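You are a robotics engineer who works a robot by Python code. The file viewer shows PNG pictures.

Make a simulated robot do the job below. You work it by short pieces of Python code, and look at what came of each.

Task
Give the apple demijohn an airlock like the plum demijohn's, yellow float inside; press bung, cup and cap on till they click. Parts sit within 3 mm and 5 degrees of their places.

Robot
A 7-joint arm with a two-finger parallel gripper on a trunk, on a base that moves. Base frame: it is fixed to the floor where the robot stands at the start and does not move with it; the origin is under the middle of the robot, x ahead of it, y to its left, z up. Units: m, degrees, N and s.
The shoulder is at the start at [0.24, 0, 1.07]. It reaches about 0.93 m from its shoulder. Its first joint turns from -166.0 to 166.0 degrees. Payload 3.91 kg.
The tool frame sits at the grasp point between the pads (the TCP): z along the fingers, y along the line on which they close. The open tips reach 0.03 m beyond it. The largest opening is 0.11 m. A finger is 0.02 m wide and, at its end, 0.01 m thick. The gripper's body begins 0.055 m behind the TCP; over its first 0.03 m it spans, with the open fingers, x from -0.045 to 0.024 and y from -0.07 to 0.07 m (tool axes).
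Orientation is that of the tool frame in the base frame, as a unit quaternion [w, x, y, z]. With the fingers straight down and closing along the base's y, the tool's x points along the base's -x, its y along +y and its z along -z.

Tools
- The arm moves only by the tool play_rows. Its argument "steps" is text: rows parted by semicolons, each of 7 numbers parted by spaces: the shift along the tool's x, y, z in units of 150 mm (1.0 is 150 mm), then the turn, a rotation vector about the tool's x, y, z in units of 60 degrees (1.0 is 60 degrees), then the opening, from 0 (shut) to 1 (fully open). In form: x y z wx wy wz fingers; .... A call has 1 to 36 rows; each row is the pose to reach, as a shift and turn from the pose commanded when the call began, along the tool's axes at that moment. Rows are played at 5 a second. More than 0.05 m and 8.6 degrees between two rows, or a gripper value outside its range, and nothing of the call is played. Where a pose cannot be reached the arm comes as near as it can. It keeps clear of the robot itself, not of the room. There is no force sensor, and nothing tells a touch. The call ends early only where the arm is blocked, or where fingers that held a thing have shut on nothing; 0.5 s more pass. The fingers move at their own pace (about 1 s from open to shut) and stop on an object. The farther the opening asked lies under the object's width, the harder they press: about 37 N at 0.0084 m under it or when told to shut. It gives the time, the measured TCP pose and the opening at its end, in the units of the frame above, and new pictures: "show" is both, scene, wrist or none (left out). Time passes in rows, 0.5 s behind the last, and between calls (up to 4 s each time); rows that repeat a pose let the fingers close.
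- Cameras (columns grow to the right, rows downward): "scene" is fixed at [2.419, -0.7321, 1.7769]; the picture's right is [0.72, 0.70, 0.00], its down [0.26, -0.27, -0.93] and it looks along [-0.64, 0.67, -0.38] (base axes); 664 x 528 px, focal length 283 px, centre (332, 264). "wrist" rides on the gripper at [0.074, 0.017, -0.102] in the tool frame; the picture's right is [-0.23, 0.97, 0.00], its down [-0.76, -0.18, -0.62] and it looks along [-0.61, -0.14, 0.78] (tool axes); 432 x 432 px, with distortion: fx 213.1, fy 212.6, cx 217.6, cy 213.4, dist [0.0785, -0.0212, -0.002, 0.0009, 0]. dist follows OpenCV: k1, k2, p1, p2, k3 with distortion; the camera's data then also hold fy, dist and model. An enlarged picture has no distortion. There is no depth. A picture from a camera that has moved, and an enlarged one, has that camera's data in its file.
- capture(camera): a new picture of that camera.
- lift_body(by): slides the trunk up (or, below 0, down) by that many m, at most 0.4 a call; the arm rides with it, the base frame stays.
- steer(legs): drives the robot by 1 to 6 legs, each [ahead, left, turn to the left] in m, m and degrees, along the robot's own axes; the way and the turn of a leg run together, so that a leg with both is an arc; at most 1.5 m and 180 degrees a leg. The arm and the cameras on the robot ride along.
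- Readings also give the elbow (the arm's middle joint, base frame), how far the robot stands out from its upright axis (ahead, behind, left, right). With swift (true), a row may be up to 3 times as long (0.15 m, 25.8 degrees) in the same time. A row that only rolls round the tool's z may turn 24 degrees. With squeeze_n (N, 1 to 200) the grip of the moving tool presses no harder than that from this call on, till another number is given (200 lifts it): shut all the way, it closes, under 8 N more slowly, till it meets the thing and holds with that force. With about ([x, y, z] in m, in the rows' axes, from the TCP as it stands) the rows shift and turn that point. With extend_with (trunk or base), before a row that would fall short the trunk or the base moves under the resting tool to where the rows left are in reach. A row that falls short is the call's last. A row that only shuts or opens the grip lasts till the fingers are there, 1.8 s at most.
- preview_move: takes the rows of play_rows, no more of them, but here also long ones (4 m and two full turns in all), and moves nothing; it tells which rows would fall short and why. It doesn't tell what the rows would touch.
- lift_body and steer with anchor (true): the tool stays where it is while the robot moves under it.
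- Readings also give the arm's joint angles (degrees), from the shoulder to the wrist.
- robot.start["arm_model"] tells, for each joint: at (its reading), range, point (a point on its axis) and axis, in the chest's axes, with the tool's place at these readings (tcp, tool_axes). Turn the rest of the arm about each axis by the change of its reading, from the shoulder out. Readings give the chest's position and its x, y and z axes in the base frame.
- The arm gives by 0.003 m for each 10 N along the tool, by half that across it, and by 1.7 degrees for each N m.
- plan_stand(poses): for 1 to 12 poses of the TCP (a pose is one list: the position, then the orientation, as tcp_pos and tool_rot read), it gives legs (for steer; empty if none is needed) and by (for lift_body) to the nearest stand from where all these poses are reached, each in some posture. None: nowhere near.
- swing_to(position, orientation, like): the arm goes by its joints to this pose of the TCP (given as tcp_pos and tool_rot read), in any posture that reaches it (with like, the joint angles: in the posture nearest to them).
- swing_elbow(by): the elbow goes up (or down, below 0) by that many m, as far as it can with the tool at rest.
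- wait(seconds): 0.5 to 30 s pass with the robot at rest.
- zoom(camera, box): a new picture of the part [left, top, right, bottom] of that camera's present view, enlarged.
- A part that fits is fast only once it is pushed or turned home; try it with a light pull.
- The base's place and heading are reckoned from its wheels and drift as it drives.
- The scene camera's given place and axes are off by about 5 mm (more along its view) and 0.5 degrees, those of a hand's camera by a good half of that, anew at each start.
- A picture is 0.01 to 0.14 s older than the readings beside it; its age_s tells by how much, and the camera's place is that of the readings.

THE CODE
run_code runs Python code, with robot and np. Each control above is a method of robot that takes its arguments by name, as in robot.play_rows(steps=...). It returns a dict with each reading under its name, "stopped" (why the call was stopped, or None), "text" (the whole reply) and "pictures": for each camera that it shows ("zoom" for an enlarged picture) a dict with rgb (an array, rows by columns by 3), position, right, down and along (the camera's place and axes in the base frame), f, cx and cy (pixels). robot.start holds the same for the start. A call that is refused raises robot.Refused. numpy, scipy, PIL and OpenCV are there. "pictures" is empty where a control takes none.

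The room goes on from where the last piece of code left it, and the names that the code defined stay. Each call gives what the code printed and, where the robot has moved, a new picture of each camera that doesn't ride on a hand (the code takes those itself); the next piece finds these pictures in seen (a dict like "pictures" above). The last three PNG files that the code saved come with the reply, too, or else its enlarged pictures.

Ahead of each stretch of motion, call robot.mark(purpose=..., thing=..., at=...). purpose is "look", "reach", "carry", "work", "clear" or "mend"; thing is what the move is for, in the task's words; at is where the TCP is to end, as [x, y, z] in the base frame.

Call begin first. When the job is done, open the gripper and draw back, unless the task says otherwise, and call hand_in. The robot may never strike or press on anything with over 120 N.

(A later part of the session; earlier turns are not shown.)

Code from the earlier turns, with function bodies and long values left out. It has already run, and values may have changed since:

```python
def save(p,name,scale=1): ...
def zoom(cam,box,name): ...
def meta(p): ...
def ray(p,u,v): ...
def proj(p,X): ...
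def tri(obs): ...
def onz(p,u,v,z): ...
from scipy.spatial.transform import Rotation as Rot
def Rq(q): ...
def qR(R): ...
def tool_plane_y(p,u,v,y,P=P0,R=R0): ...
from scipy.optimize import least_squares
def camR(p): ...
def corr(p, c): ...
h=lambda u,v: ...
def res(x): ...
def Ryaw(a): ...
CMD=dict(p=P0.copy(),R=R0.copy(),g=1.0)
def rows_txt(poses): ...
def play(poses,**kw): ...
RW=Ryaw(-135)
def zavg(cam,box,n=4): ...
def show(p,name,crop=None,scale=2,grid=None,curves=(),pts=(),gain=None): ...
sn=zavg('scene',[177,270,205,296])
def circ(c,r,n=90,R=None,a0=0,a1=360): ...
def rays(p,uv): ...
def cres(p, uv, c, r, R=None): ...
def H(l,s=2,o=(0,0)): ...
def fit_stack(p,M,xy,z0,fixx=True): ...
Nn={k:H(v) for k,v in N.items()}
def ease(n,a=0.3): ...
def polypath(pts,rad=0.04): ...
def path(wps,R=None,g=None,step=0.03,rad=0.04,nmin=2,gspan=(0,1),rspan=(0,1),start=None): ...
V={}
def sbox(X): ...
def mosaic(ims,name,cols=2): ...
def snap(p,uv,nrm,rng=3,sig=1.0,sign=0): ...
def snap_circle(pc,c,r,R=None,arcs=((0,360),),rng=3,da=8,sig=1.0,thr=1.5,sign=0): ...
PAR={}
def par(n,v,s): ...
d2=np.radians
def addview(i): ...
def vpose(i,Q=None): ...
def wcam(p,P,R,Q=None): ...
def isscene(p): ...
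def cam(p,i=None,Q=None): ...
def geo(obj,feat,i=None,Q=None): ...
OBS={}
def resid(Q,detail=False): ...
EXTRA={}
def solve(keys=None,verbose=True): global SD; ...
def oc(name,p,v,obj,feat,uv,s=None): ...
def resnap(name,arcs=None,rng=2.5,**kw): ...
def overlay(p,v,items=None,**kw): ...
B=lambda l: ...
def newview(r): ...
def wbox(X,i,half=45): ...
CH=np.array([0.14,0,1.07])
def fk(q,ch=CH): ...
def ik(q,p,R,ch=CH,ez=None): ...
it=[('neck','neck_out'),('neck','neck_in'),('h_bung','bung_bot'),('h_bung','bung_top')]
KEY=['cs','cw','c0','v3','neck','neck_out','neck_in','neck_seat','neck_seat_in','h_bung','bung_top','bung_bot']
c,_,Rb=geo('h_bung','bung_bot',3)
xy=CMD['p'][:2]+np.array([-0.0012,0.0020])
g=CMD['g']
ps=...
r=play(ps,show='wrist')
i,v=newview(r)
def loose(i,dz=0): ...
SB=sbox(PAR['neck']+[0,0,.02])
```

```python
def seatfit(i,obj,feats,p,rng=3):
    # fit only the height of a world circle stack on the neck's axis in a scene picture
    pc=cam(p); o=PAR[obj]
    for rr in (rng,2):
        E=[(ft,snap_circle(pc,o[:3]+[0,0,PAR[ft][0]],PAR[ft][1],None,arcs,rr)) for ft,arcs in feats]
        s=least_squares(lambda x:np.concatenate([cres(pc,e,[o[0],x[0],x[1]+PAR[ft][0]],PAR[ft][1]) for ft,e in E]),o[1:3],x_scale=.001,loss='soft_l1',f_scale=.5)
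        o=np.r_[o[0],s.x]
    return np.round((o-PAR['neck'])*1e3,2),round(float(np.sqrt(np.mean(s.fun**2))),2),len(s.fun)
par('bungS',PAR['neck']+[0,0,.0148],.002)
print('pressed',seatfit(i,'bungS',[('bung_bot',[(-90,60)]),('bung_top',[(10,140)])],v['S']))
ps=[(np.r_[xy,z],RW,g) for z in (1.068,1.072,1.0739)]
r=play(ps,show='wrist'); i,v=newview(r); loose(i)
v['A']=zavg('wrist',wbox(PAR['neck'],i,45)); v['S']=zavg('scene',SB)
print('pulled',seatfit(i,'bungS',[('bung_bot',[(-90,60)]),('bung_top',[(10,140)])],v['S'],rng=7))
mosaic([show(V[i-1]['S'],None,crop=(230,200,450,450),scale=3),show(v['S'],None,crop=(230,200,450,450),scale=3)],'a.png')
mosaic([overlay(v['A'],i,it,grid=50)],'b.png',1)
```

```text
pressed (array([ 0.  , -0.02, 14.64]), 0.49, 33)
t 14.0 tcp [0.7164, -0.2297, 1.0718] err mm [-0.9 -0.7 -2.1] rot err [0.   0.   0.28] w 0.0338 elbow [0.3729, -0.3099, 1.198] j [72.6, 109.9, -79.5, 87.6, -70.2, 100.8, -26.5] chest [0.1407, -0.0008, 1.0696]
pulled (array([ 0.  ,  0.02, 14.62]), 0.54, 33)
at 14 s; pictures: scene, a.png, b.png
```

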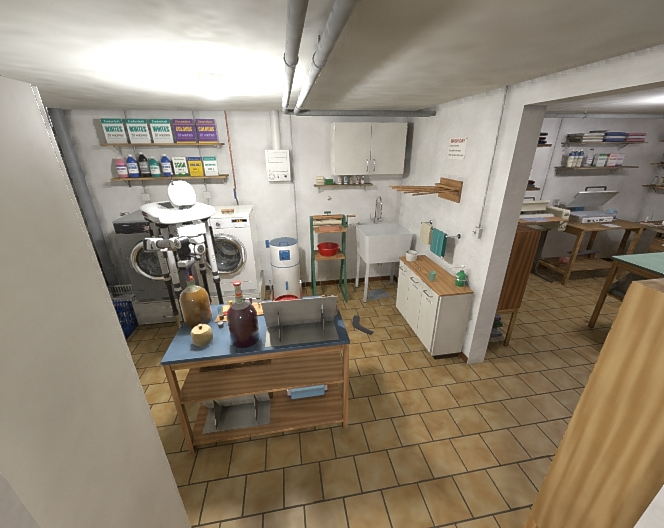

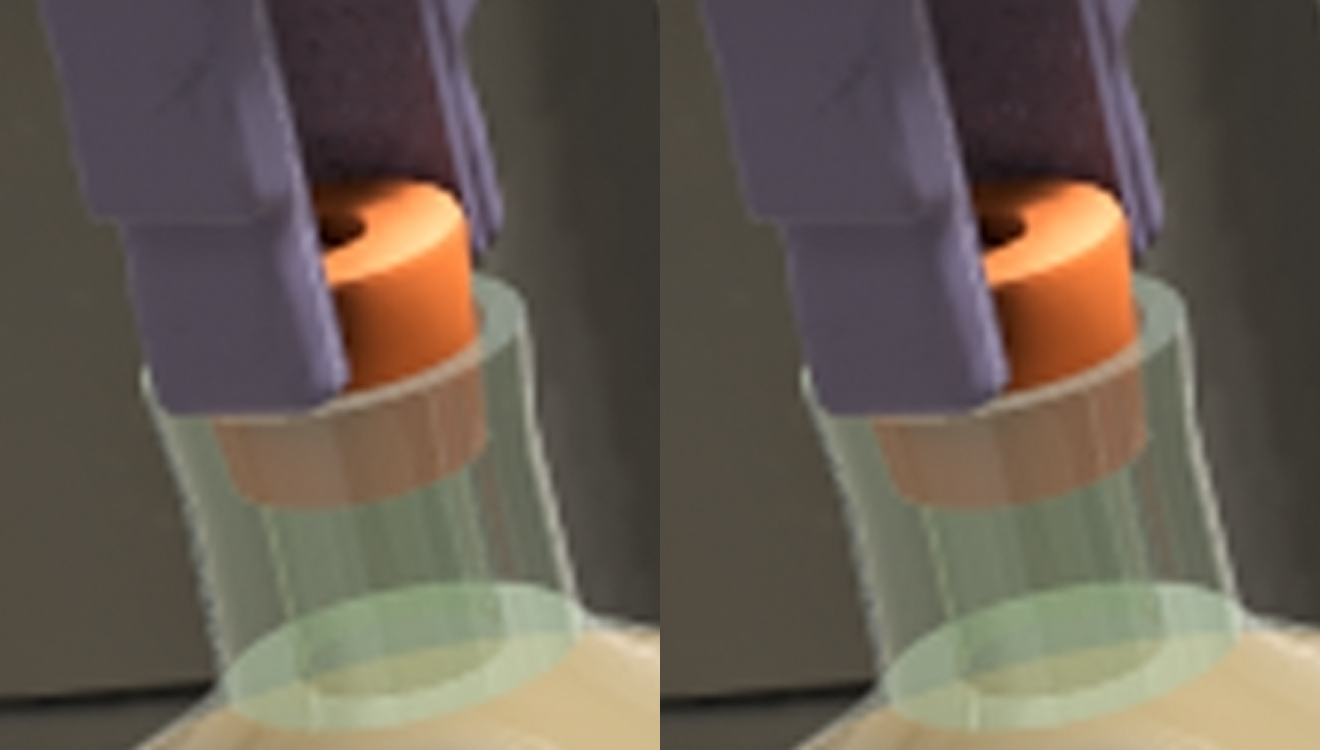

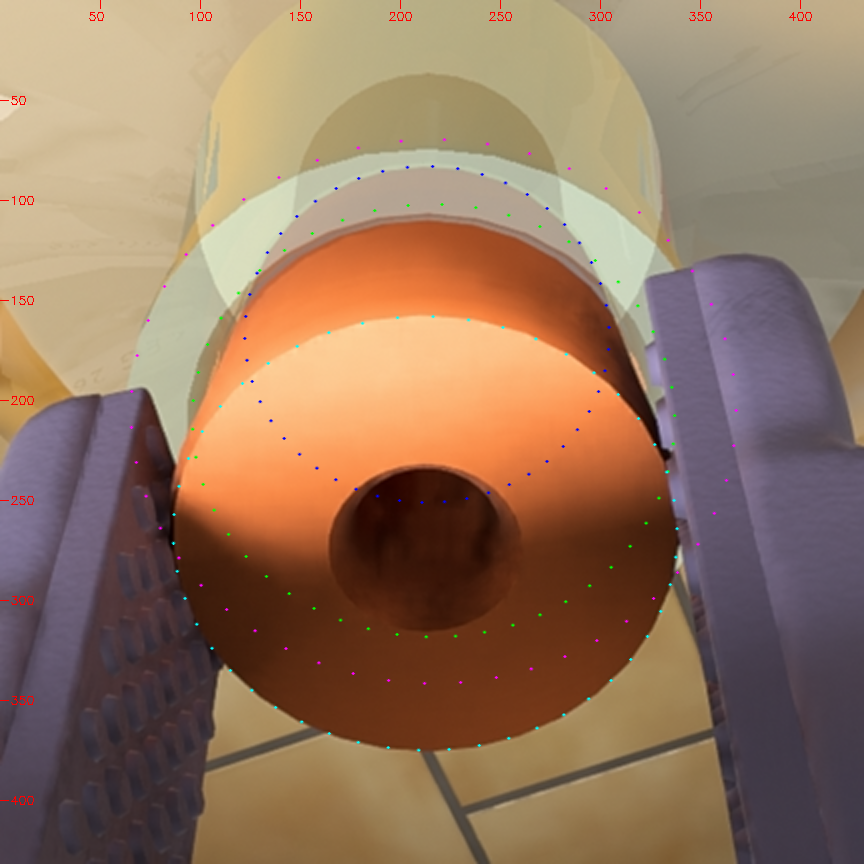

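```python
NX=PAR['neck'].copy()
prof=np.array([(0.741,.081),(0.94,.081),(0.965,.07),(0.99,.047),(1.003,.022),(1.039,.022),(1.054,.018)])
zz=np.linspace(.741,1.054,120); rr_=np.interp(zz,prof[:,0],prof[:,1])
def djar(X,top=None):
    X=np.atleast_2d(X); rho=np.hypot(X[:,0]-NX[0],X[:,1]-NX[1]); z_,r_=zz,rr_
    if top: z_=np.r_[zz,np.linspace(1.054,top,20)]; r_=np.r_[rr_,[.018]*20]
    return np.hypot(np.maximum(rho[:,None]-r_,0),X[:,2,None]-z_).min()
def clear(q,ch=CH,top=None):
    P,R,pts,axs=fk(q,ch); fa=pts[5]-np.linspace(0,.36,40)[:,None]*axs[4]
    hand=np.array([[x,y,z] for x in(-.024,0,.024) for y in np.linspace(-.06,.06,9) for z in(-.055,-.1)]+[[-.045,y,z] for y in(-.02,0,.02) for z in(-.06,-.1)]+[[x,y,z] for x in(-.01,.01) for y in(-.042,-.025,.025,.042) for z in(.03,0,-.03)])
    return round(djar(fa,top)-.035,3),round(djar(P+hand@R.T,top),3)
qn=np.array(r['joint angles'])
qa=ik(qn,np.array([0.725,-0.219,1.112]),RW); print(np.round(qa,1),fk(qa)[2][3])
pb=np.array([0.812,-0.114,0.95])
for ez in (1.15,1.2,1.23,1.25,1.26):
    qb=ik(ik(qa,pb,RW),pb,RW,ez=ez); qc=ik(qb,np.array([0.8079,-0.1192,0.845]),RW)
    print(ez,np.round(qb,1),np.round(qc,1),np.round(fk(qc)[2][3],3),clear(qc))
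    qd=qc
    for p_ in [(0.808,-0.119,1.0),(0.79,-0.14,1.17),(0.717,-0.23,1.18)]: qd=ik(qd,np.array(p_),RW)
    print('   up',np.round(qd,1))
    print('   ',[(tuple(np.round(fk(qa+(qb-qa)*t)[0],3).tolist()),[float(c) for c in clear(qa+(qb-qa)*t)]) for t in (.1,.2,.3,.4,.6,.8)])
```

```text
[ 69.8 113.  -77.8  82.8 -68.1 104.  -26.7] [ 0.38603993 -0.29634048  1.21727055]
1.15 [ 52.8 103.1 -92.4  82.1 -76.7  89.5 -16. ] [ 53.4  95.5 -99.1  84.4 -83.5  81.5 -14.9] [ 0.482 -0.268  1.099] (np.float64(0.001), np.float64(0.017))
   up [ 68.8 118.7 -76.   74.4 -64.5 109.5 -31.3]
    [((0.736, -0.211, 1.097), [0.198, 0.018]), ((0.747, -0.202, 1.081), [0.182, 0.02]), ((0.757, -0.193, 1.065), [0.167, 0.028]), ((0.767, -0.183, 1.049), [0.152, 0.034]), ((0.785, -0.162, 1.017), [0.124, 0.029]), ((0.8, -0.139, 0.984), [0.097, 0.036])]
1.2 [  51.4  112.5 -103.8   82.1  -65.5   80.5  -19.1] [  50.9  105.  -110.4   84.4  -72.2   71.9  -17. ] [ 0.487 -0.252  1.151] (np.float64(0.017), np.float64(0.017))
   up [ 70.4 128.3 -87.9  74.4 -53.1 101.2 -36.5]
    [((0.737, -0.208, 1.096), [0.198, 0.018]), ((0.749, -0.197, 1.08), [0.184, 0.023]), ((0.759, -0.187, 1.064), [0.17, 0.034]), ((0.769, -0.176, 1.047), [0.157, 0.036]), ((0.786, -0.154, 1.015), [0.132, 0.032]), ((0.8, -0.134, 0.982), [0.111, 0.04])]
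1.23 [  49.3  118.5 -111.9   82.1  -57.6   75.   -22.2] [  48.1  110.9 -118.4   84.4  -64.2   66.   -19.6] [ 0.492 -0.234  1.183] (np.float64(0.029), np.float64(0.017))
   up [ 70.  134.9 -96.9  74.4 -45.   96.2 -40.9]
    [((0.738, -0.206, 1.095), [0.198, 0.018]), ((0.75, -0.193, 1.078), [0.184, 0.025]), ((0.761, -0.18, 1.061), [0.171, 0.038]), ((0.77, -0.168, 1.044), [0.158, 0.036]), ((0.787, -0.147, 1.011), [0.136, 0.034]), ((0.801, -0.128, 0.979), [0.118, 0.042])]
1.25 [  47.   122.6 -118.4   82.1  -51.5   71.2  -25. ] [  45.5  114.9 -124.6   84.4  -57.9   61.9  -22.1] [ 0.496 -0.218  1.203] (np.float64(0.038), np.float64(0.017))
   up [  68.6  139.9 -104.6   74.4  -38.6   92.8  -44.7]
    [((0.739, -0.203, 1.094), [0.197, 0.017]), ((0.751, -0.188, 1.076), [0.183, 0.027]), ((0.761, -0.174, 1.058), [0.17, 0.041]), ((0.771, -0.161, 1.04), [0.158, 0.037]), ((0.787, -0.14, 1.007), [0.137, 0.036]), ((0.8, -0.124, 0.976), [0.122, 0.044])]
1.26 [  45.5  124.8 -122.1   82.1  -48.1   69.3  -26.7] [  43.8  116.9 -128.1   84.4  -54.3   59.7  -23.8] [ 0.498 -0.209  1.214] (np.float64(0.043), np.float64(0.017))
   up [  67.4  142.5 -109.2   74.4  -35.1   91.2  -46.9]
    [((0.739, -0.202, 1.093), [0.197, 0.017]), ((0.751, -0.185, 1.074), [0.182, 0.028]), ((0.762, -0.171, 1.056), [0.169, 0.04]), ((0.771, -0.157, 1.038), [0.157, 0.037]), ((0.787, -0.136, 1.004), [0.137, 0.037]), ((0.8, -0.121, 0.974), [0.124, 0.046])]
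at 14 s; pictures: none, as the robot has not moved
```

```python
pa=np.array([0.735,-0.207,1.108])
robot.mark(purpose='clear',thing='bung',at=list(pa))
ps=[(CMD['p'],RW,0.5)]
ps+=path([CMD['p']+[0,0,.03],pa],step=.02,rad=.02,start=ps[-1])
r=play(ps)
qa=np.array(r['joint angles']); pb=np.array([0.809,-0.117,0.94])
qb=ik(ik(qa,pb,RW),pb,RW,ez=1.23); print(np.round(qb,1))
cl=[clear(qa+(qb-qa)*t) for t in np.linspace(0,1,11)]; print(np.array(cl).T)
assert np.min(cl)>0.012
robot.mark(purpose='reach',thing='cup',at=[0.808,-0.119,0.843])
r=robot.swing_to(position=[float(a) for a in pb],orientation=[float(a) for a in qR(RW)],like=[float(a) for a in qb]); print(r['text'])
CMD.update(p=pb.copy(),R=RW.copy())
r['pictures']=robot.capture(camera='wrist')['pictures']
i,v=newview(r)
v['A']=zavg('wrist',wbox(PAR['cup']-[0,0,.025],i,40)); v['B']=zavg('wrist',wbox(PAR['cap'],i,36)); v['C']=zavg('wrist',wbox(PAR['float'],i,36)); v['S']=zavg('scene',sbox(PAR['cup']+[0,0,.03]))
mosaic([overlay(v['A'],i,[('cup','cup_rim'),('cup','cup_in'),('cup','tube_top'),('cup','holder_bot')],grid=50),overlay(v['B'],i,[('cap','cap_top')],grid=50)],'a.png')
zoom('scene',[140,215,280,335],'b.png');
```

```text
t 15.8 tcp [0.7359, -0.2074, 1.1086] err mm [ 0.9 -0.4  0.6] rot err [0.06 0.15 0.18] w 0.0549 elbow [0.3988, -0.2894, 1.2164] j [67.5, 112.8, -78.6, 82.0, -68.3, 103.7, -25.9] chest [0.1408, -0.0006, 1.0698]
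[  49.5  118.6 -113.3   83.1  -57.3   73.3  -22.4]
[[0.207 0.192 0.179 0.166 0.154 0.142 0.131 0.121 0.112 0.104 0.098]
 [0.026 0.025 0.035 0.042 0.038 0.035 0.035 0.037 0.042 0.049 0.046]]
time: 17.4
tcp_pos: [0.8078, -0.1159, 0.9408]
tool_rot: [-0.001, 0.924, 0.382, 0.001]
width: 0.0549
joint angles: [50.0, 118.0, -112.1, 83.3, -58.3, 73.9, -21.8]
elbow: [0.473, -0.2278, 1.2265]
trunk travel left (down, up): [-0.585, 0.097]
robot x, y, heading: [-0.0001, -0.0019, -0.1]
stands out: [0.898, 0.34, 0.34, 0.34]
chest position: [0.1395, 0.0011, 1.0695]
chest axes: [[1.0, 0.0, 0.0], [0.0, 1.0, 0.0], [0.0, 0.0, 1.0]]
at 17 s; pictures: scene, a.png, b.png
```

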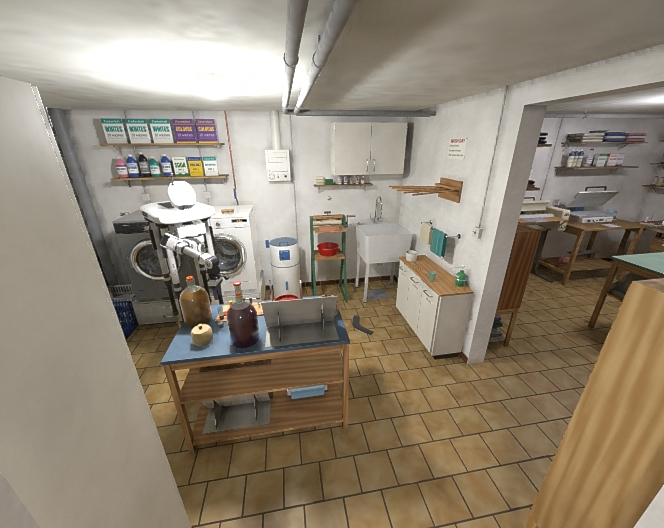

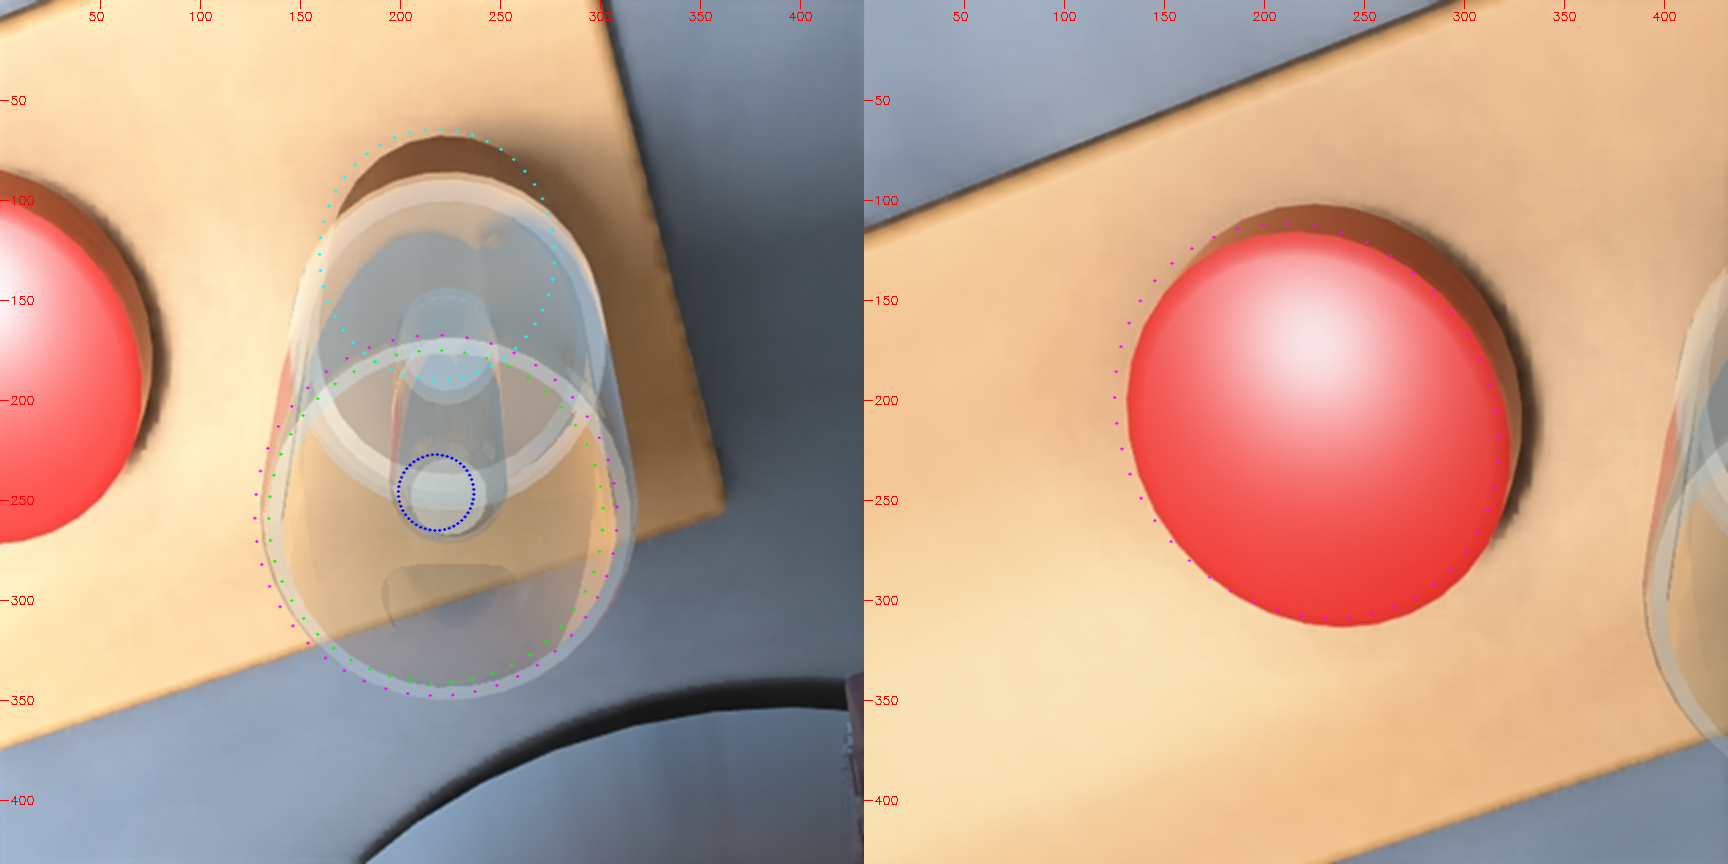

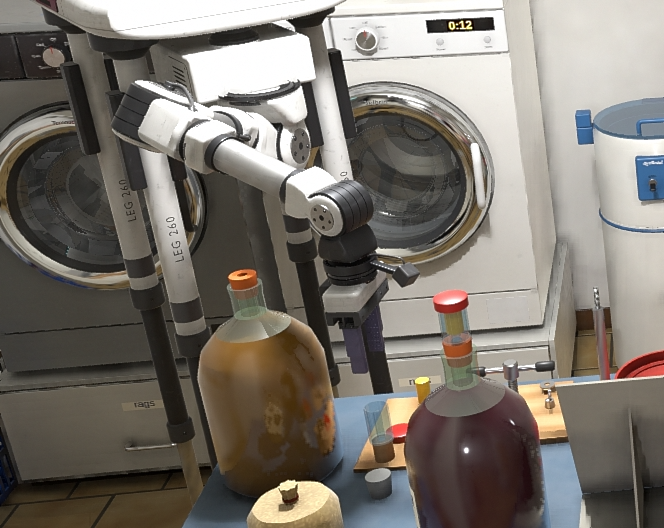

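```python
par('c1',np.zeros(6),[.0008]*3+[d2(.15)]*3)
def vpose(i,Q=None):
    Q=Q or PAR; d=Q['v%d'%i]+Q['c0' if i<6 else 'c1']; c=V[i]['cmd']
    return c['p']+d[:3],Rot.from_rotvec(d[3:]).as_matrix()@c['R']
def loose(i): 
    par('v%d'%i,np.zeros(6),[.002,.002,.02]+[d2(.6)]*3); PAR['v%d'%i][:3]=np.array(V[i]['r']['tcp_pos'])-V[i]['cmd']['p']-PAR['c1'][:3]
print(i)
oc('u6',v['A'],6,'cup','cup_rim',H([(450,338),(350,368),(285,450),(267,525),(300,622),(370,682),(450,700),(540,672),(605,600),(631,510),(595,410),(520,352)]))
oc('c6',v['B'],6,'cap','cap_top',B([(1300,231),(1420,275),(1500,390),(1505,500),(1440,595),(1340,627),(1220,585),(1135,470),(1135,340),(1200,260)]))
solve(['v6','c1'],verbose=False)
oc('u6i',v['A'],6,'cup','cup_in',[(0,0)]); resnap('u6i',arcs=[(0,360)],rng=2)
oc('f6',v['C'],6,'float','float_top',[(0,0)]); resnap('f6',arcs=[(0,360)],rng=4)
oc('u6h',v['A'],6,'cup','holder_bot',[(0,0)]); resnap('u6h',arcs=[(-20,80)],rng=3)
resnap('u6',rng=2);resnap('c6',rng=2)
solve(verbose=['cw','c1','v6','cup','cap','float','neck'])
P,R=vpose(6); d=P-CMD['p']; print(d*1e3,R[:,2])
tgt=PAR['cup']+[0,0,0.006]-d*np.array([.8,.8,1]); print(tgt)
assert np.linalg.norm(tgt-[0.808,-0.119,0.841])<0.004
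qc=ik(np.array(r['joint angles']),tgt,RW); print(clear(qc))
robot.mark(purpose='reach',thing='cup',at=[float(a) for a in tgt])
ps=path([(tgt[0],tgt[1],0.89),tgt],step=0.022)+[(tgt,RW,0.2)]
r=play(ps,show='wrist'); i,v=newview(r)
par('h_cup',[0,0,.006,0,0],[.003,.001,.003,d2(2),d2(2)])
itc=[('h_cup','cup_rim'),('h_cup','cup_in'),('h_cup','tube_top'),('h_cup','cup_bot')]
v['A']=zavg('wrist',wbox(PAR['cup']-[0,0,.025],i,60)); v['B']=zavg('wrist',wbox(PAR['cap'],i,40))
mosaic([overlay(v['A'],i,itc,grid=50),overlay(v['B'],i,[('cap','cap_top')],grid=50)],'a.png')
zoom('scene',[160,235,260,335],'b.png');
```

```text
6
{'pri': 0.36, 'read0': 0.53, 'read1': 0.72, 'read2': 0.66, 'read3': 0.39, 'read4': 1.17, 'read5': 0.72, 'read6': 0.77, 'fL0': 0.21, 'fR0': 0.35, 'fS0': 0.57, 'fW1': 0.49, 'fS1': 0.39, 'b1': 0.17, 'b1h': 0.14, 'b1b': 0.19, 'f1': 0.18, 'f1b': 0.21, 'c1': 0.21, 'c1b': 0.18, 'u1': 0.27, 'u1i': 0.32, 'u1t': 0.36, 'u1b': 0.3, 'u1h': 0.18, 'b0': 0.66, 'b0b': 0.21, 'f0': 0.15, 'f0b': 0.09, 'c0': 0.41, 'c0b': 0.13, 'bs': 0.34, 'fs': 0.75, 'cs_': 0.25, 'us': 0.5, 'ush': 0.63, 'k10': 0.28, 'k11': 0.59, 'k20': 0.19, 'k21': 0.27, 'f2': 0.27, 'f2b': 0.24, 'hb2': 0.36, 'hb2b': 0.15, 'c2': 0.22, 'ns': 0.46, 'nsi': 0.68, 'n3': 0.19, 'n3i': 0.2, 'n3s': 0.69, 'n3t': 0.53, 'hb3': 0.42, 'hb3b': 0.15, 'hb3h': 0.6, 'hb3s': 0.26, 'n3S': 0.54, 'u6': 0.97, 'c6': 0.46, 'board': 0.39, 'cyl': 0.13, 'seat': 0.49}
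cw [ 1.09  2.48  3.09 -1.88  1.16  0.82] +- [0.17 0.24 0.46 0.91 1.02 0.92]
c1 [-0.36  0.21 -0.14  1.54 -0.7  -0.84] +- [0.53 0.52 0.52 1.91 1.92 1.9 ]
v6 [-0.2   0.12 -0.08  1.54 -0.7  -0.84] +- [0.5  0.49 0.49 1.91 1.92 1.9 ]
cup [ 807.8  -119.18  835.26] +- [0.36 0.34 0.54]
cap [770.59 -76.61 759.4 ] +- [0.33 0.32 0.56]
float [699.87   0.12 785.54] +- [0.32 0.31 0.52]
neck [ 716.7  -230.12 1039.3 ] +- [0.52 0.4  0.55]
{'pri': 0.36, 'read0': 0.53, 'read1': 0.82, 'read2': 0.63, 'read3': 0.37, 'read4': 0.51, 'read5': 0.31, 'read6': 0.71, 'fL0': 0.21, 'fR0': 0.33, 'fS0': 0.59, 'fW1': 0.5, 'fS1': 0.4, 'b1': 0.17, 'b1h': 0.14, 'b1b': 0.19, 'f1': 0.18, 'f1b': 0.22, 'c1': 0.21, 'c1b': 0.19, 'u1': 0.27, 'u1i': 0.33, 'u1t': 0.36, 'u1b': 0.3, 'u1h': 0.18, 'b0': 0.67, 'b0b': 0.21, 'f0': 0.16, 'f0b': 0.09, 'c0': 0.4, 'c0b': 0.12, 'bs': 0.34, 'fs': 0.72, 'cs_': 0.25, 'us': 0.54, 'ush': 0.57, 'k10': 0.27, 'k11': 0.57, 'k20': 0.19, 'k21': 0.28, 'f2': 0.27, 'f2b': 0.25, 'hb2': 0.37, 'hb2b': 0.15, 'c2': 0.23, 'ns': 0.47, 'nsi': 0.68, 'n3': 0.19, 'n3i': 0.19, 'n3s': 0.69, 'n3t': 0.53, 'hb3': 0.42, 'hb3b': 0.16, 'hb3h': 0.6, 'hb3s': 0.28, 'n3S': 0.54, 'u6': 0.51, 'c6': 0.22, 'u6i': 0.48, 'f6': 0.38, 'u6h': 0.86, 'board': 0.3, 'cyl': 0.12, 'seat': 0.49}
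[-0.555713    0.33517184 -0.21320871] [ 0.00139796  0.00308649 -0.99999426]
[ 0.80824809 -0.11944376  0.84147218]
(np.float64(0.027), np.float64(0.017))
t 20.0 tcp [0.8091, -0.119, 0.8411] err mm [ 0.9  0.4 -0.4] rot err [ 0.19 -0.17  0.03] w 0.0327 elbow [0.489, -0.2496, 1.1544] j [50.6, 105.7, -111.8, 84.4, -71.2, 70.6, -17.4] chest [0.1404, 0.0, 1.0694]
at 20 s; pictures: scene, a.png, b.png
```

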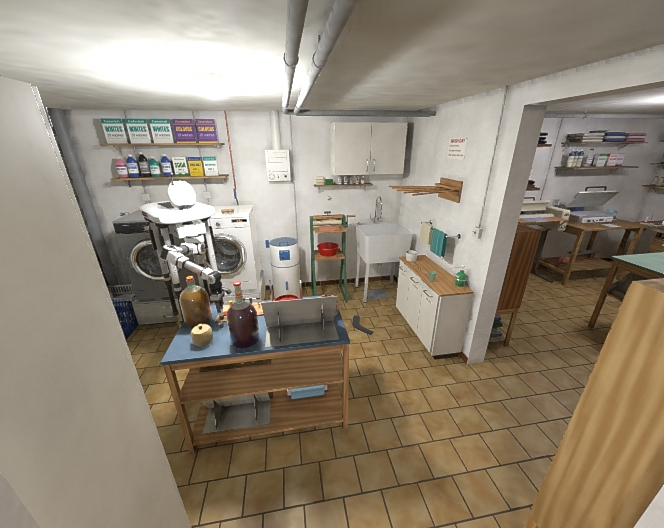

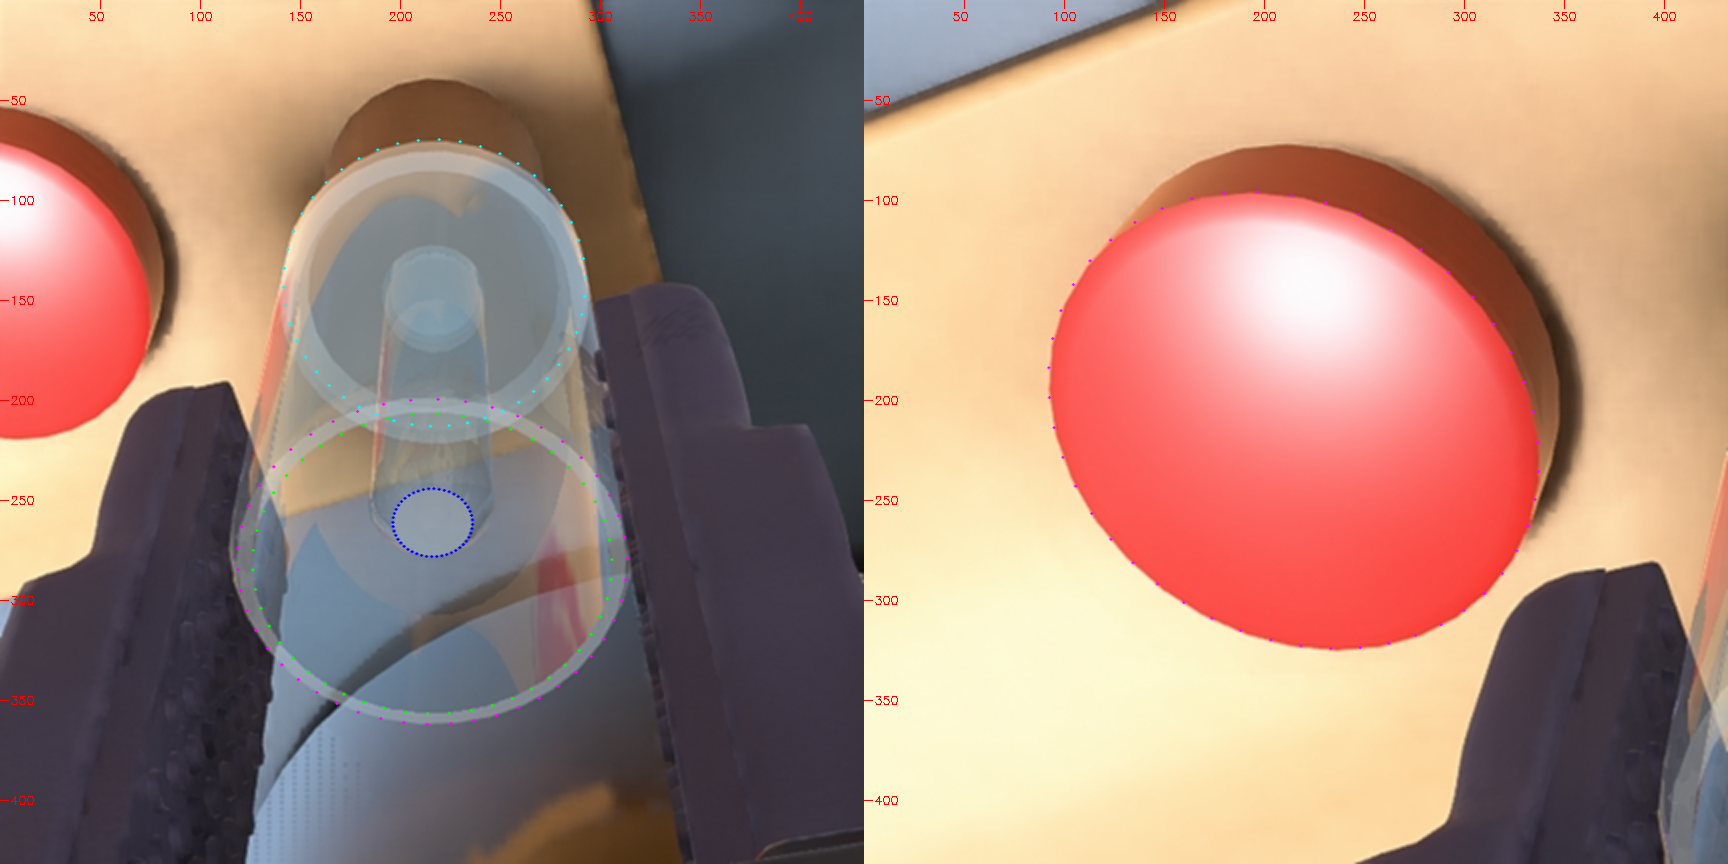

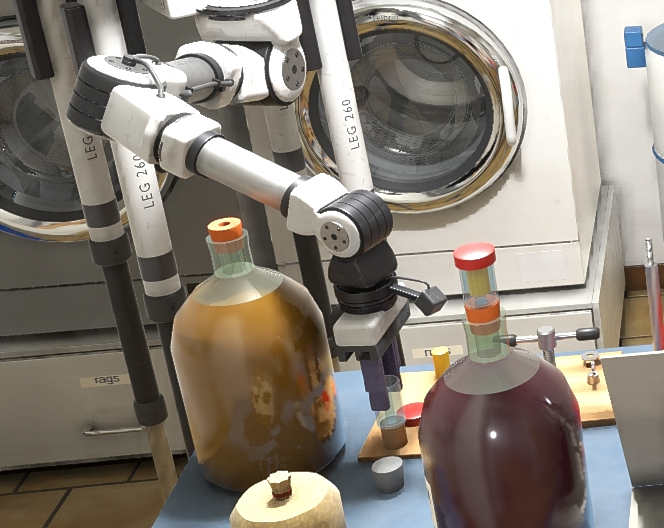

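```python
print(clear(np.array(r['joint angles'])))
oc('c7',v['B'],7,'cap','cap_top',[(0,0)]); resnap('c7',arcs=[(0,360)],rng=2.5)
oc('u7h',v['A'],7,'cup','holder_bot',[(0,0)]); resnap('u7h',arcs=[(-30,90)],rng=3)
p0=CMD['p'].copy(); hov=np.array([0.7167,-0.2301,1.162])
ps=path([p0+[0,0,.10],(0.80,-0.129,1.185),hov],rad=[.03,.10],step=0.036); print(len(ps))
pv=robot.preview_move(steps=rows_txt(ps)); print(pv['text'])
print('stem clearance',min(djar(p-[0,0,.094]) for p,_,_ in ps))
assert 'every row is in reach' in pv['text']
robot.mark(purpose='carry',thing='cup',at=[0.7167,-0.2301,1.117])
r=play(ps,show='wrist'); i,v=newview(r)
SB2=sbox(PAR['neck']+[0,0,.05])
v['A']=zavg('wrist',[155,95,280,220]); v['B']=zavg('wrist',wbox(PAR['bungS']+[0,0,.01],i,36)); v['S']=zavg('scene',SB2)
itb=[('bungS','bung_top'),('bungS','bung_hole'),('neck','neck_out')]
mosaic([overlay(v['A'],i,itc+itb[:2],grid=50),overlay(v['B'],i,itb,grid=50)],'a.png'); mosaic([overlay(v['S'],i,itc[-1:]+itb,grid=50)],'b.png',1)
```

```text
(np.float64(0.017), np.float64(0.016))
17
every row is in reach
stem clearance 0.01399999999999979
t 23.9 tcp [0.7163, -0.2307, 1.163] err mm [-0.4 -0.6  1. ] rot err [ 0.19 -0.17  0.03] w 0.0327 elbow [0.3779, -0.282, 1.2566] j [70.5, 119.9, -79.3, 77.0, -62.0, 105.4, -31.7] chest [0.1405, 0.0, 1.0691]
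at 24 s; pictures: scene, a.png, b.png
```

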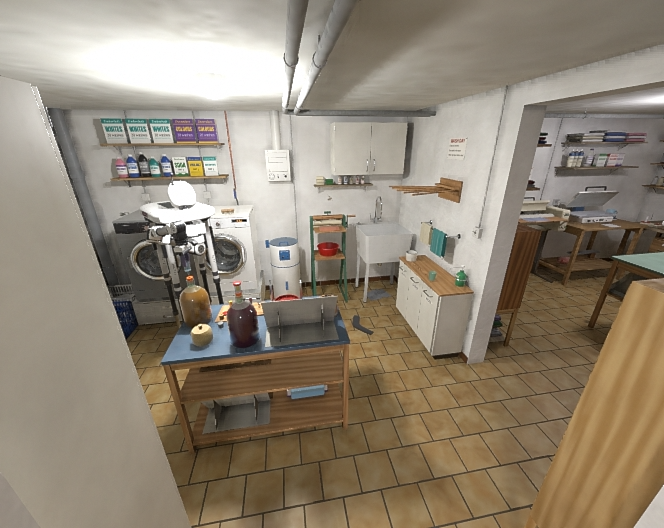

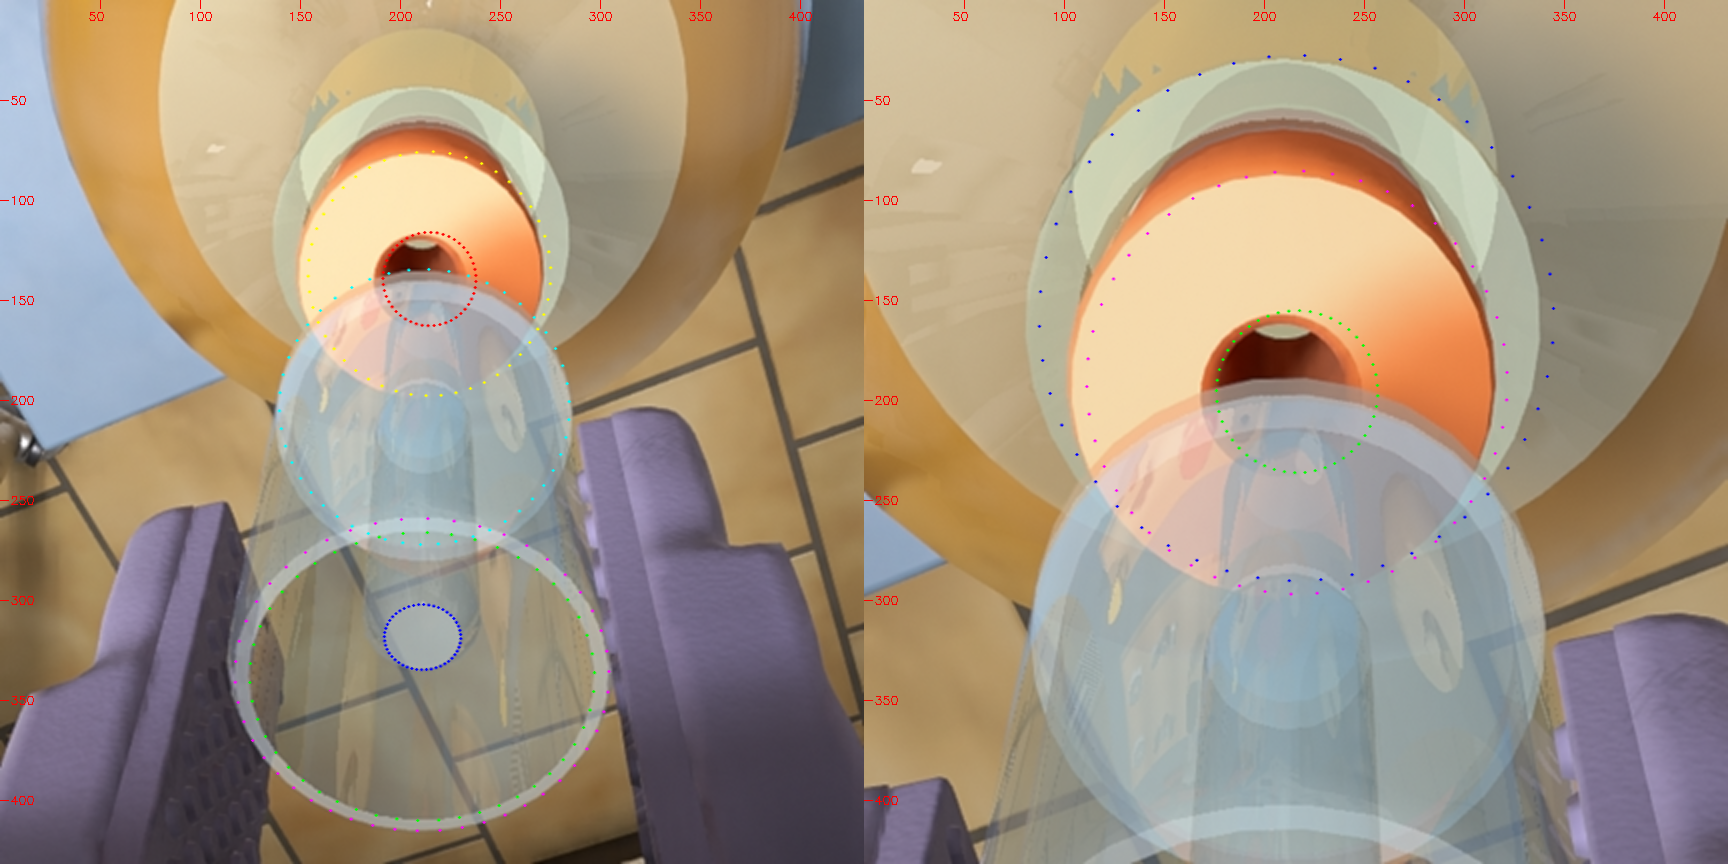

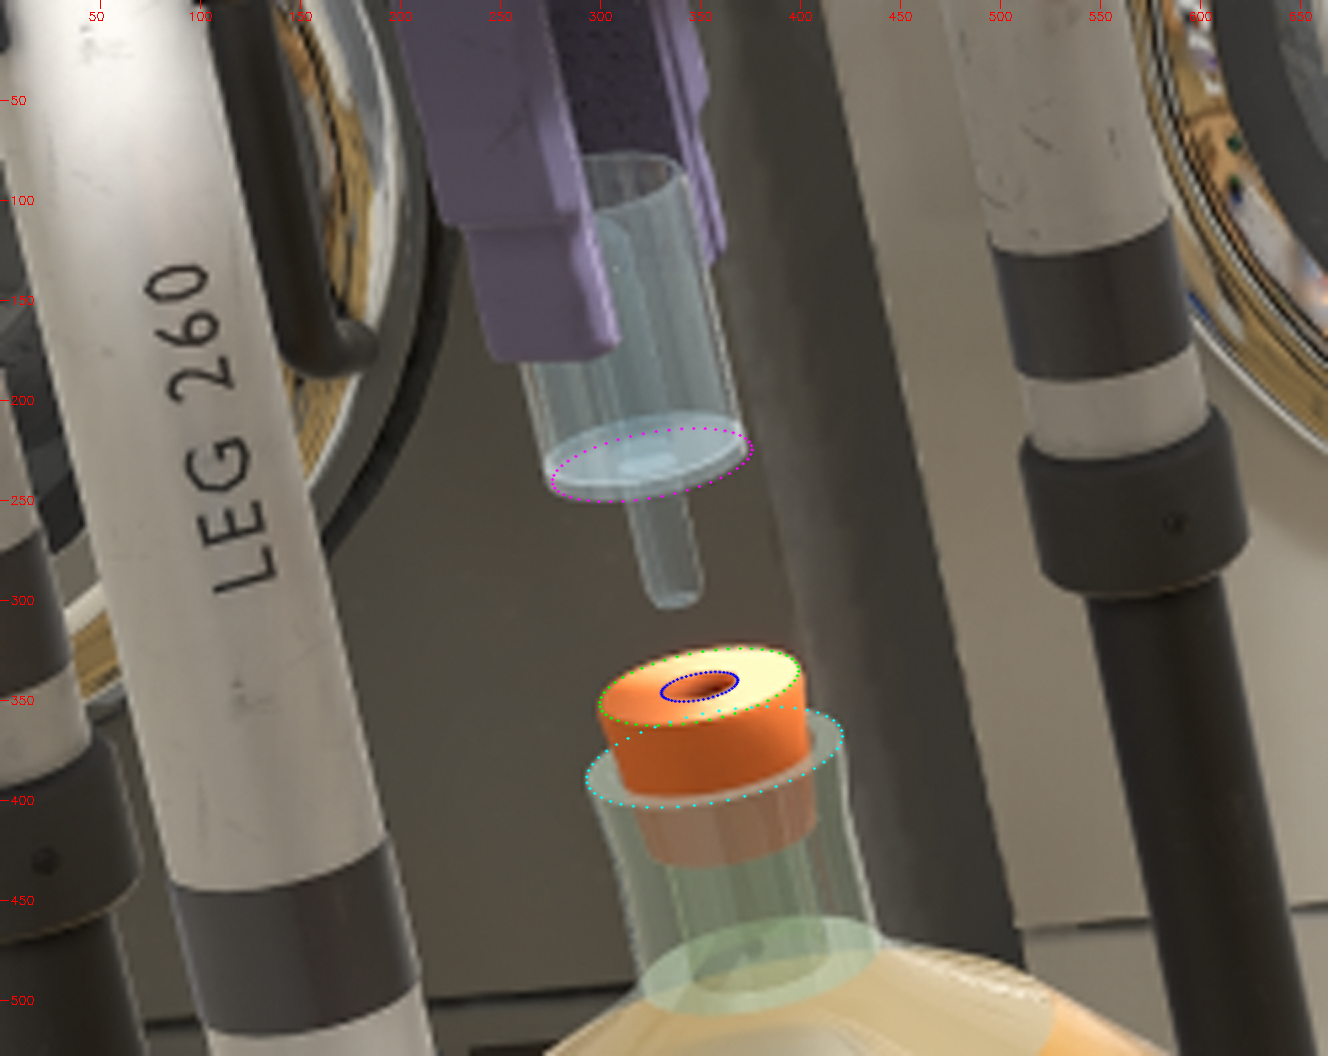

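```python
par('bungS',np.r_[PAR['neck']+[0,0,.0148],0,0],[.003]*3+[d2(2)]*2)
oc('b8',v['B'],8,'bungS','bung_top',B([(1282,174),(1400,212),(1475,305),(1493,390),(1484,450),(1150,222),(1085,310),(1071,390),(1082,450)]))
oc('b8h',v['B'],8,'bungS','bung_hole',B([(1202,385),(1225,337),(1282,314),(1340,338),(1361,380)]))
oc('n8',v['B'],8,'neck','neck_out',B([(1060,460),(1026,330),(1060,190),(1160,92),(1285,59),(1410,94),(1505,195),(1540,330),(1505,462)]))
oc('b8s',v['S'],8,'bungS','bung_top',H([(599,702),(640,665),(730,646),(800,668),(750,707),(660,725)]))
oc('b8sb',v['S'],8,'bungS','bung_bot',H([(655,860),(700,867),(760,858),(812,832)]))
def auto(n,p,i,obj,ft,arcs=((0,360),),rng=2,**kw):
    oc(n,p,i,obj,ft,[(0,0)]); resnap(n,arcs=list(arcs),rng=rng,**kw)
    if len(OBS[n]['uv'])<4: print('few points',n); del OBS[n]
auto('hu8',v['A'],8,'h_cup','cup_rim',sign=-1);auto('hu8i',v['A'],8,'h_cup','cup_in',sign=1);auto('hu8t',v['A'],8,'h_cup','tube_top',sign=-1)
oc('hu8b',v['B'],8,'h_cup','cup_bot',B([(1070,490),(1130,426),(1210,388),(1285,377),(1370,389),(1450,432),(1505,495)]))
oc('hu8sb',v['S'],8,'h_cup','cup_bot',H([(556,490),(600,501),(660,496),(720,476),(745,457)]))
par('stem_tip',[-.081,.004],[.003,.001])
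oc('hu8st',v['S'],8,'h_cup','stem_tip',H([(656,605),(668,608),(682,607),(696,601)]),s=1)
# silhouette lines of a cylinder (radius feature) as constraints
def silres(p,i,obj,r,uv,Q):
    pc=cam(p,i,Q); c,_,R=geo(obj,'cup_rim',i,Q); o,d=rays(pc,uv); n=np.cross(d,R[:,2]); n/=np.linalg.norm(n,axis=1)[:,None]
    return np.abs(n@(c-o))-r
e,_=snap(v['S'],H([(628,515),(633,535),(638,555),(643,575),(687,505),(691,525),(696,545),(700,565)]),[np.array([1.,0])]*8,rng=3); print(e*2+.5)
par('stem_r',[.005],[.001]); stemS=(v['S'],e.copy())
EXTRA['stem']=lambda Q:silres(stemS[0],8,'h_cup',Q['stem_r'][0],stemS[1],Q)/.0002
KEY=['cs','cw','c1','v7','v8','neck','bungS','h_cup','cup_bot','stem_tip','stem_r']
_res=resid
import io,contextlib
def quiet(f,*a,**k):
    with contextlib.redirect_stdout(io.StringIO()): return f(*a,**k)
def report(keys,pat):
    for k in keys: print(k,np.round(PAR[k]*1e3,2),'+-',np.round(SD.get(k,np.zeros(1))*1e3,2))
    print({k:(round(float(np.sqrt(np.mean(e**2))),2),len(e)) for k,e in resid(PAR,True).items() if any(s in k for s in pat)})
quiet(solve,KEY)
for k in('b8','b8h','n8','b8s','b8sb','hu8b'): resnap(k,rng=2)
resnap('hu8sb',rng=2,sign=-1)
quiet(solve); report(KEY,['7','8','stem'])
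c,_,Rb=geo('h_cup','stem_tip',8); print('stem tip',c,'axis',Rb[:,2],'to hole',(PAR['bungS'][:3]-c)*1e3)
c,_,Rb=geo('h_cup','cup_bot',8); print('cup bottom to hole',(PAR['bungS'][:3]-c)*1e3,'bung axis',geo('bungS','bung_top')[2][:,2])
mosaic([overlay(v['B'],8,itb+[('h_cup','cup_bot'),('h_cup','stem_tip')]),overlay(v['S'],8,crop=(130,50,562,482))],'a.png')
```

```text
[[628.10971858 515.        ]
 [632.65782789 535.        ]
 [635.94380744 555.        ]
 [639.93624903 575.        ]
 [687.96650533 505.        ]
 [693.45163766 525.        ]
 [697.77756488 545.        ]
 [699.96937166 565.        ]]
cs [-2.59 -2.67  4.16 -5.69 -7.49  3.26] +- [2.75 2.42 2.04 1.   1.31 1.14]
cw [ 1.07  2.47  2.91 -2.13  1.25  0.93] +- [0.17 0.24 0.44 0.87 0.98 0.9 ]
c1 [-0.08 -0.09  0.08  2.07 -1.94 -0.83] +- [0.38 0.38 0.38 1.45 1.45 1.44]
v7 [ 0.03  0.13  0.03  0.68 -1.15 -0.23] +- [0.36 0.35 0.37 1.72 1.72 1.55]
v8 [ 0.16 -0.49  0.26  0.32 -1.1   0.02] +- [0.41 0.39 0.4  1.68 1.74 1.79]
neck [ 716.39 -230.08 1039.19] +- [0.4  0.32 0.49]
bungS [ 716.41 -230.06 1053.97   -4.22    1.77] +- [0.39 0.32 0.49 7.85 7.46]
h_cup [ 0.02 -0.07  6.13 -0.5  -5.08] +- [0.19 0.08 0.43 1.2  1.36]
cup_bot [-56.33  16.93] +- [0.2  0.06]
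stem_tip [-86.44   4.01] +- [0.68 0.97]
stem_r [5.13] +- [0.07]
{'read7': (0.7, 12), 'read8': (0.54, 12), 'c7': (0.39, 44), 'u7h': (0.97, 14), 'b8': (0.54, 21), 'b8h': (0.12, 18), 'n8': (0.29, 24), 'b8s': (0.45, 40), 'b8sb': (0.45, 15), 'hu8': (0.28, 44), 'hu8i': (0.2, 45), 'hu8t': (0.3, 45), 'hu8b': (0.22, 11), 'hu8sb': (0.39, 16), 'hu8st': (1.91, 4), 'stem': (0.67, 8)}
stem tip [ 0.71673931 -0.23073661  1.06976932] axis [0.00020589 0.00155682 0.99999877] to hole [ -0.32746152   0.67246239 -15.8008785 ]
cup bottom to hole [ -0.33366106   0.62558602 -45.91126965] bung axis [0.00177033 0.00422239 0.99998952]
at 24 s; pictures: a.png
```

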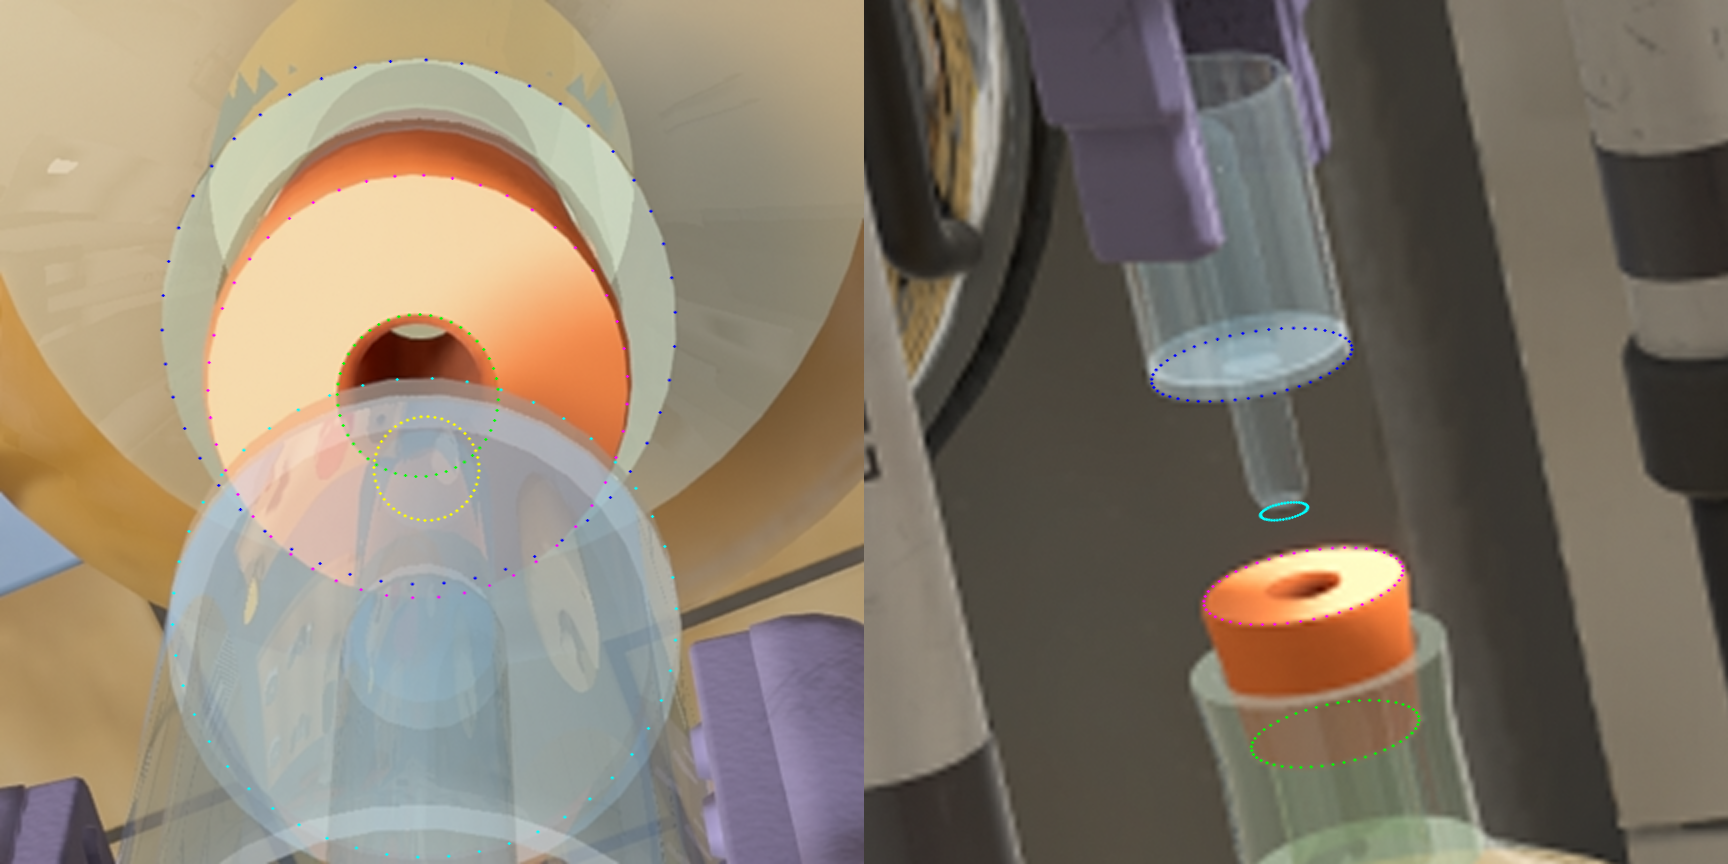

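```python
xy=CMD['p'][:2]+np.array([-0.00025,0.0005]); zs=1.1162
robot.mark(purpose='work',thing='cup',at=[float(xy[0]),float(xy[1]),zs])
g=CMD['g']
ps=[(np.r_[CMD['p'][:2]*(1-a)+xy*a,z],RW,g) for a,z in [(.5,1.158),(1,1.153),(1,1.148),(1,1.143),(1,1.137),(1,1.131),(1,1.125),(1,1.120),(1,1.116),(1,1.112),(1,1.109),(1,1.1072)]]
r=play(ps,show='wrist'); i,v=newview(r); loose(i)
v['A']=zavg('wrist',[155,95,280,220]); v['S']=zavg('scene',SB2)
par('cupS',PAR['bungS'][:3]+[0,0,.0563],.003)
mosaic([overlay(v['A'],i,itc,grid=50),overlay(v['S'],i,[('cupS','cup_rim'),('neck','neck_out')],crop=(130,50,562,482))],'a.png')
```

```text
t 26.4 tcp [0.716, -0.23, 1.1159] err mm [-0.5 -0.4  8.7] rot err [ 0.03 -0.36 -0.08] w 0.0327 elbow [0.3699, -0.293, 1.2389] j [72.4, 116.5, -80.9, 83.3, -64.2, 100.8, -29.3] chest [0.1389, 0.0003, 1.0685]
at 26 s; pictures: scene, a.png
```

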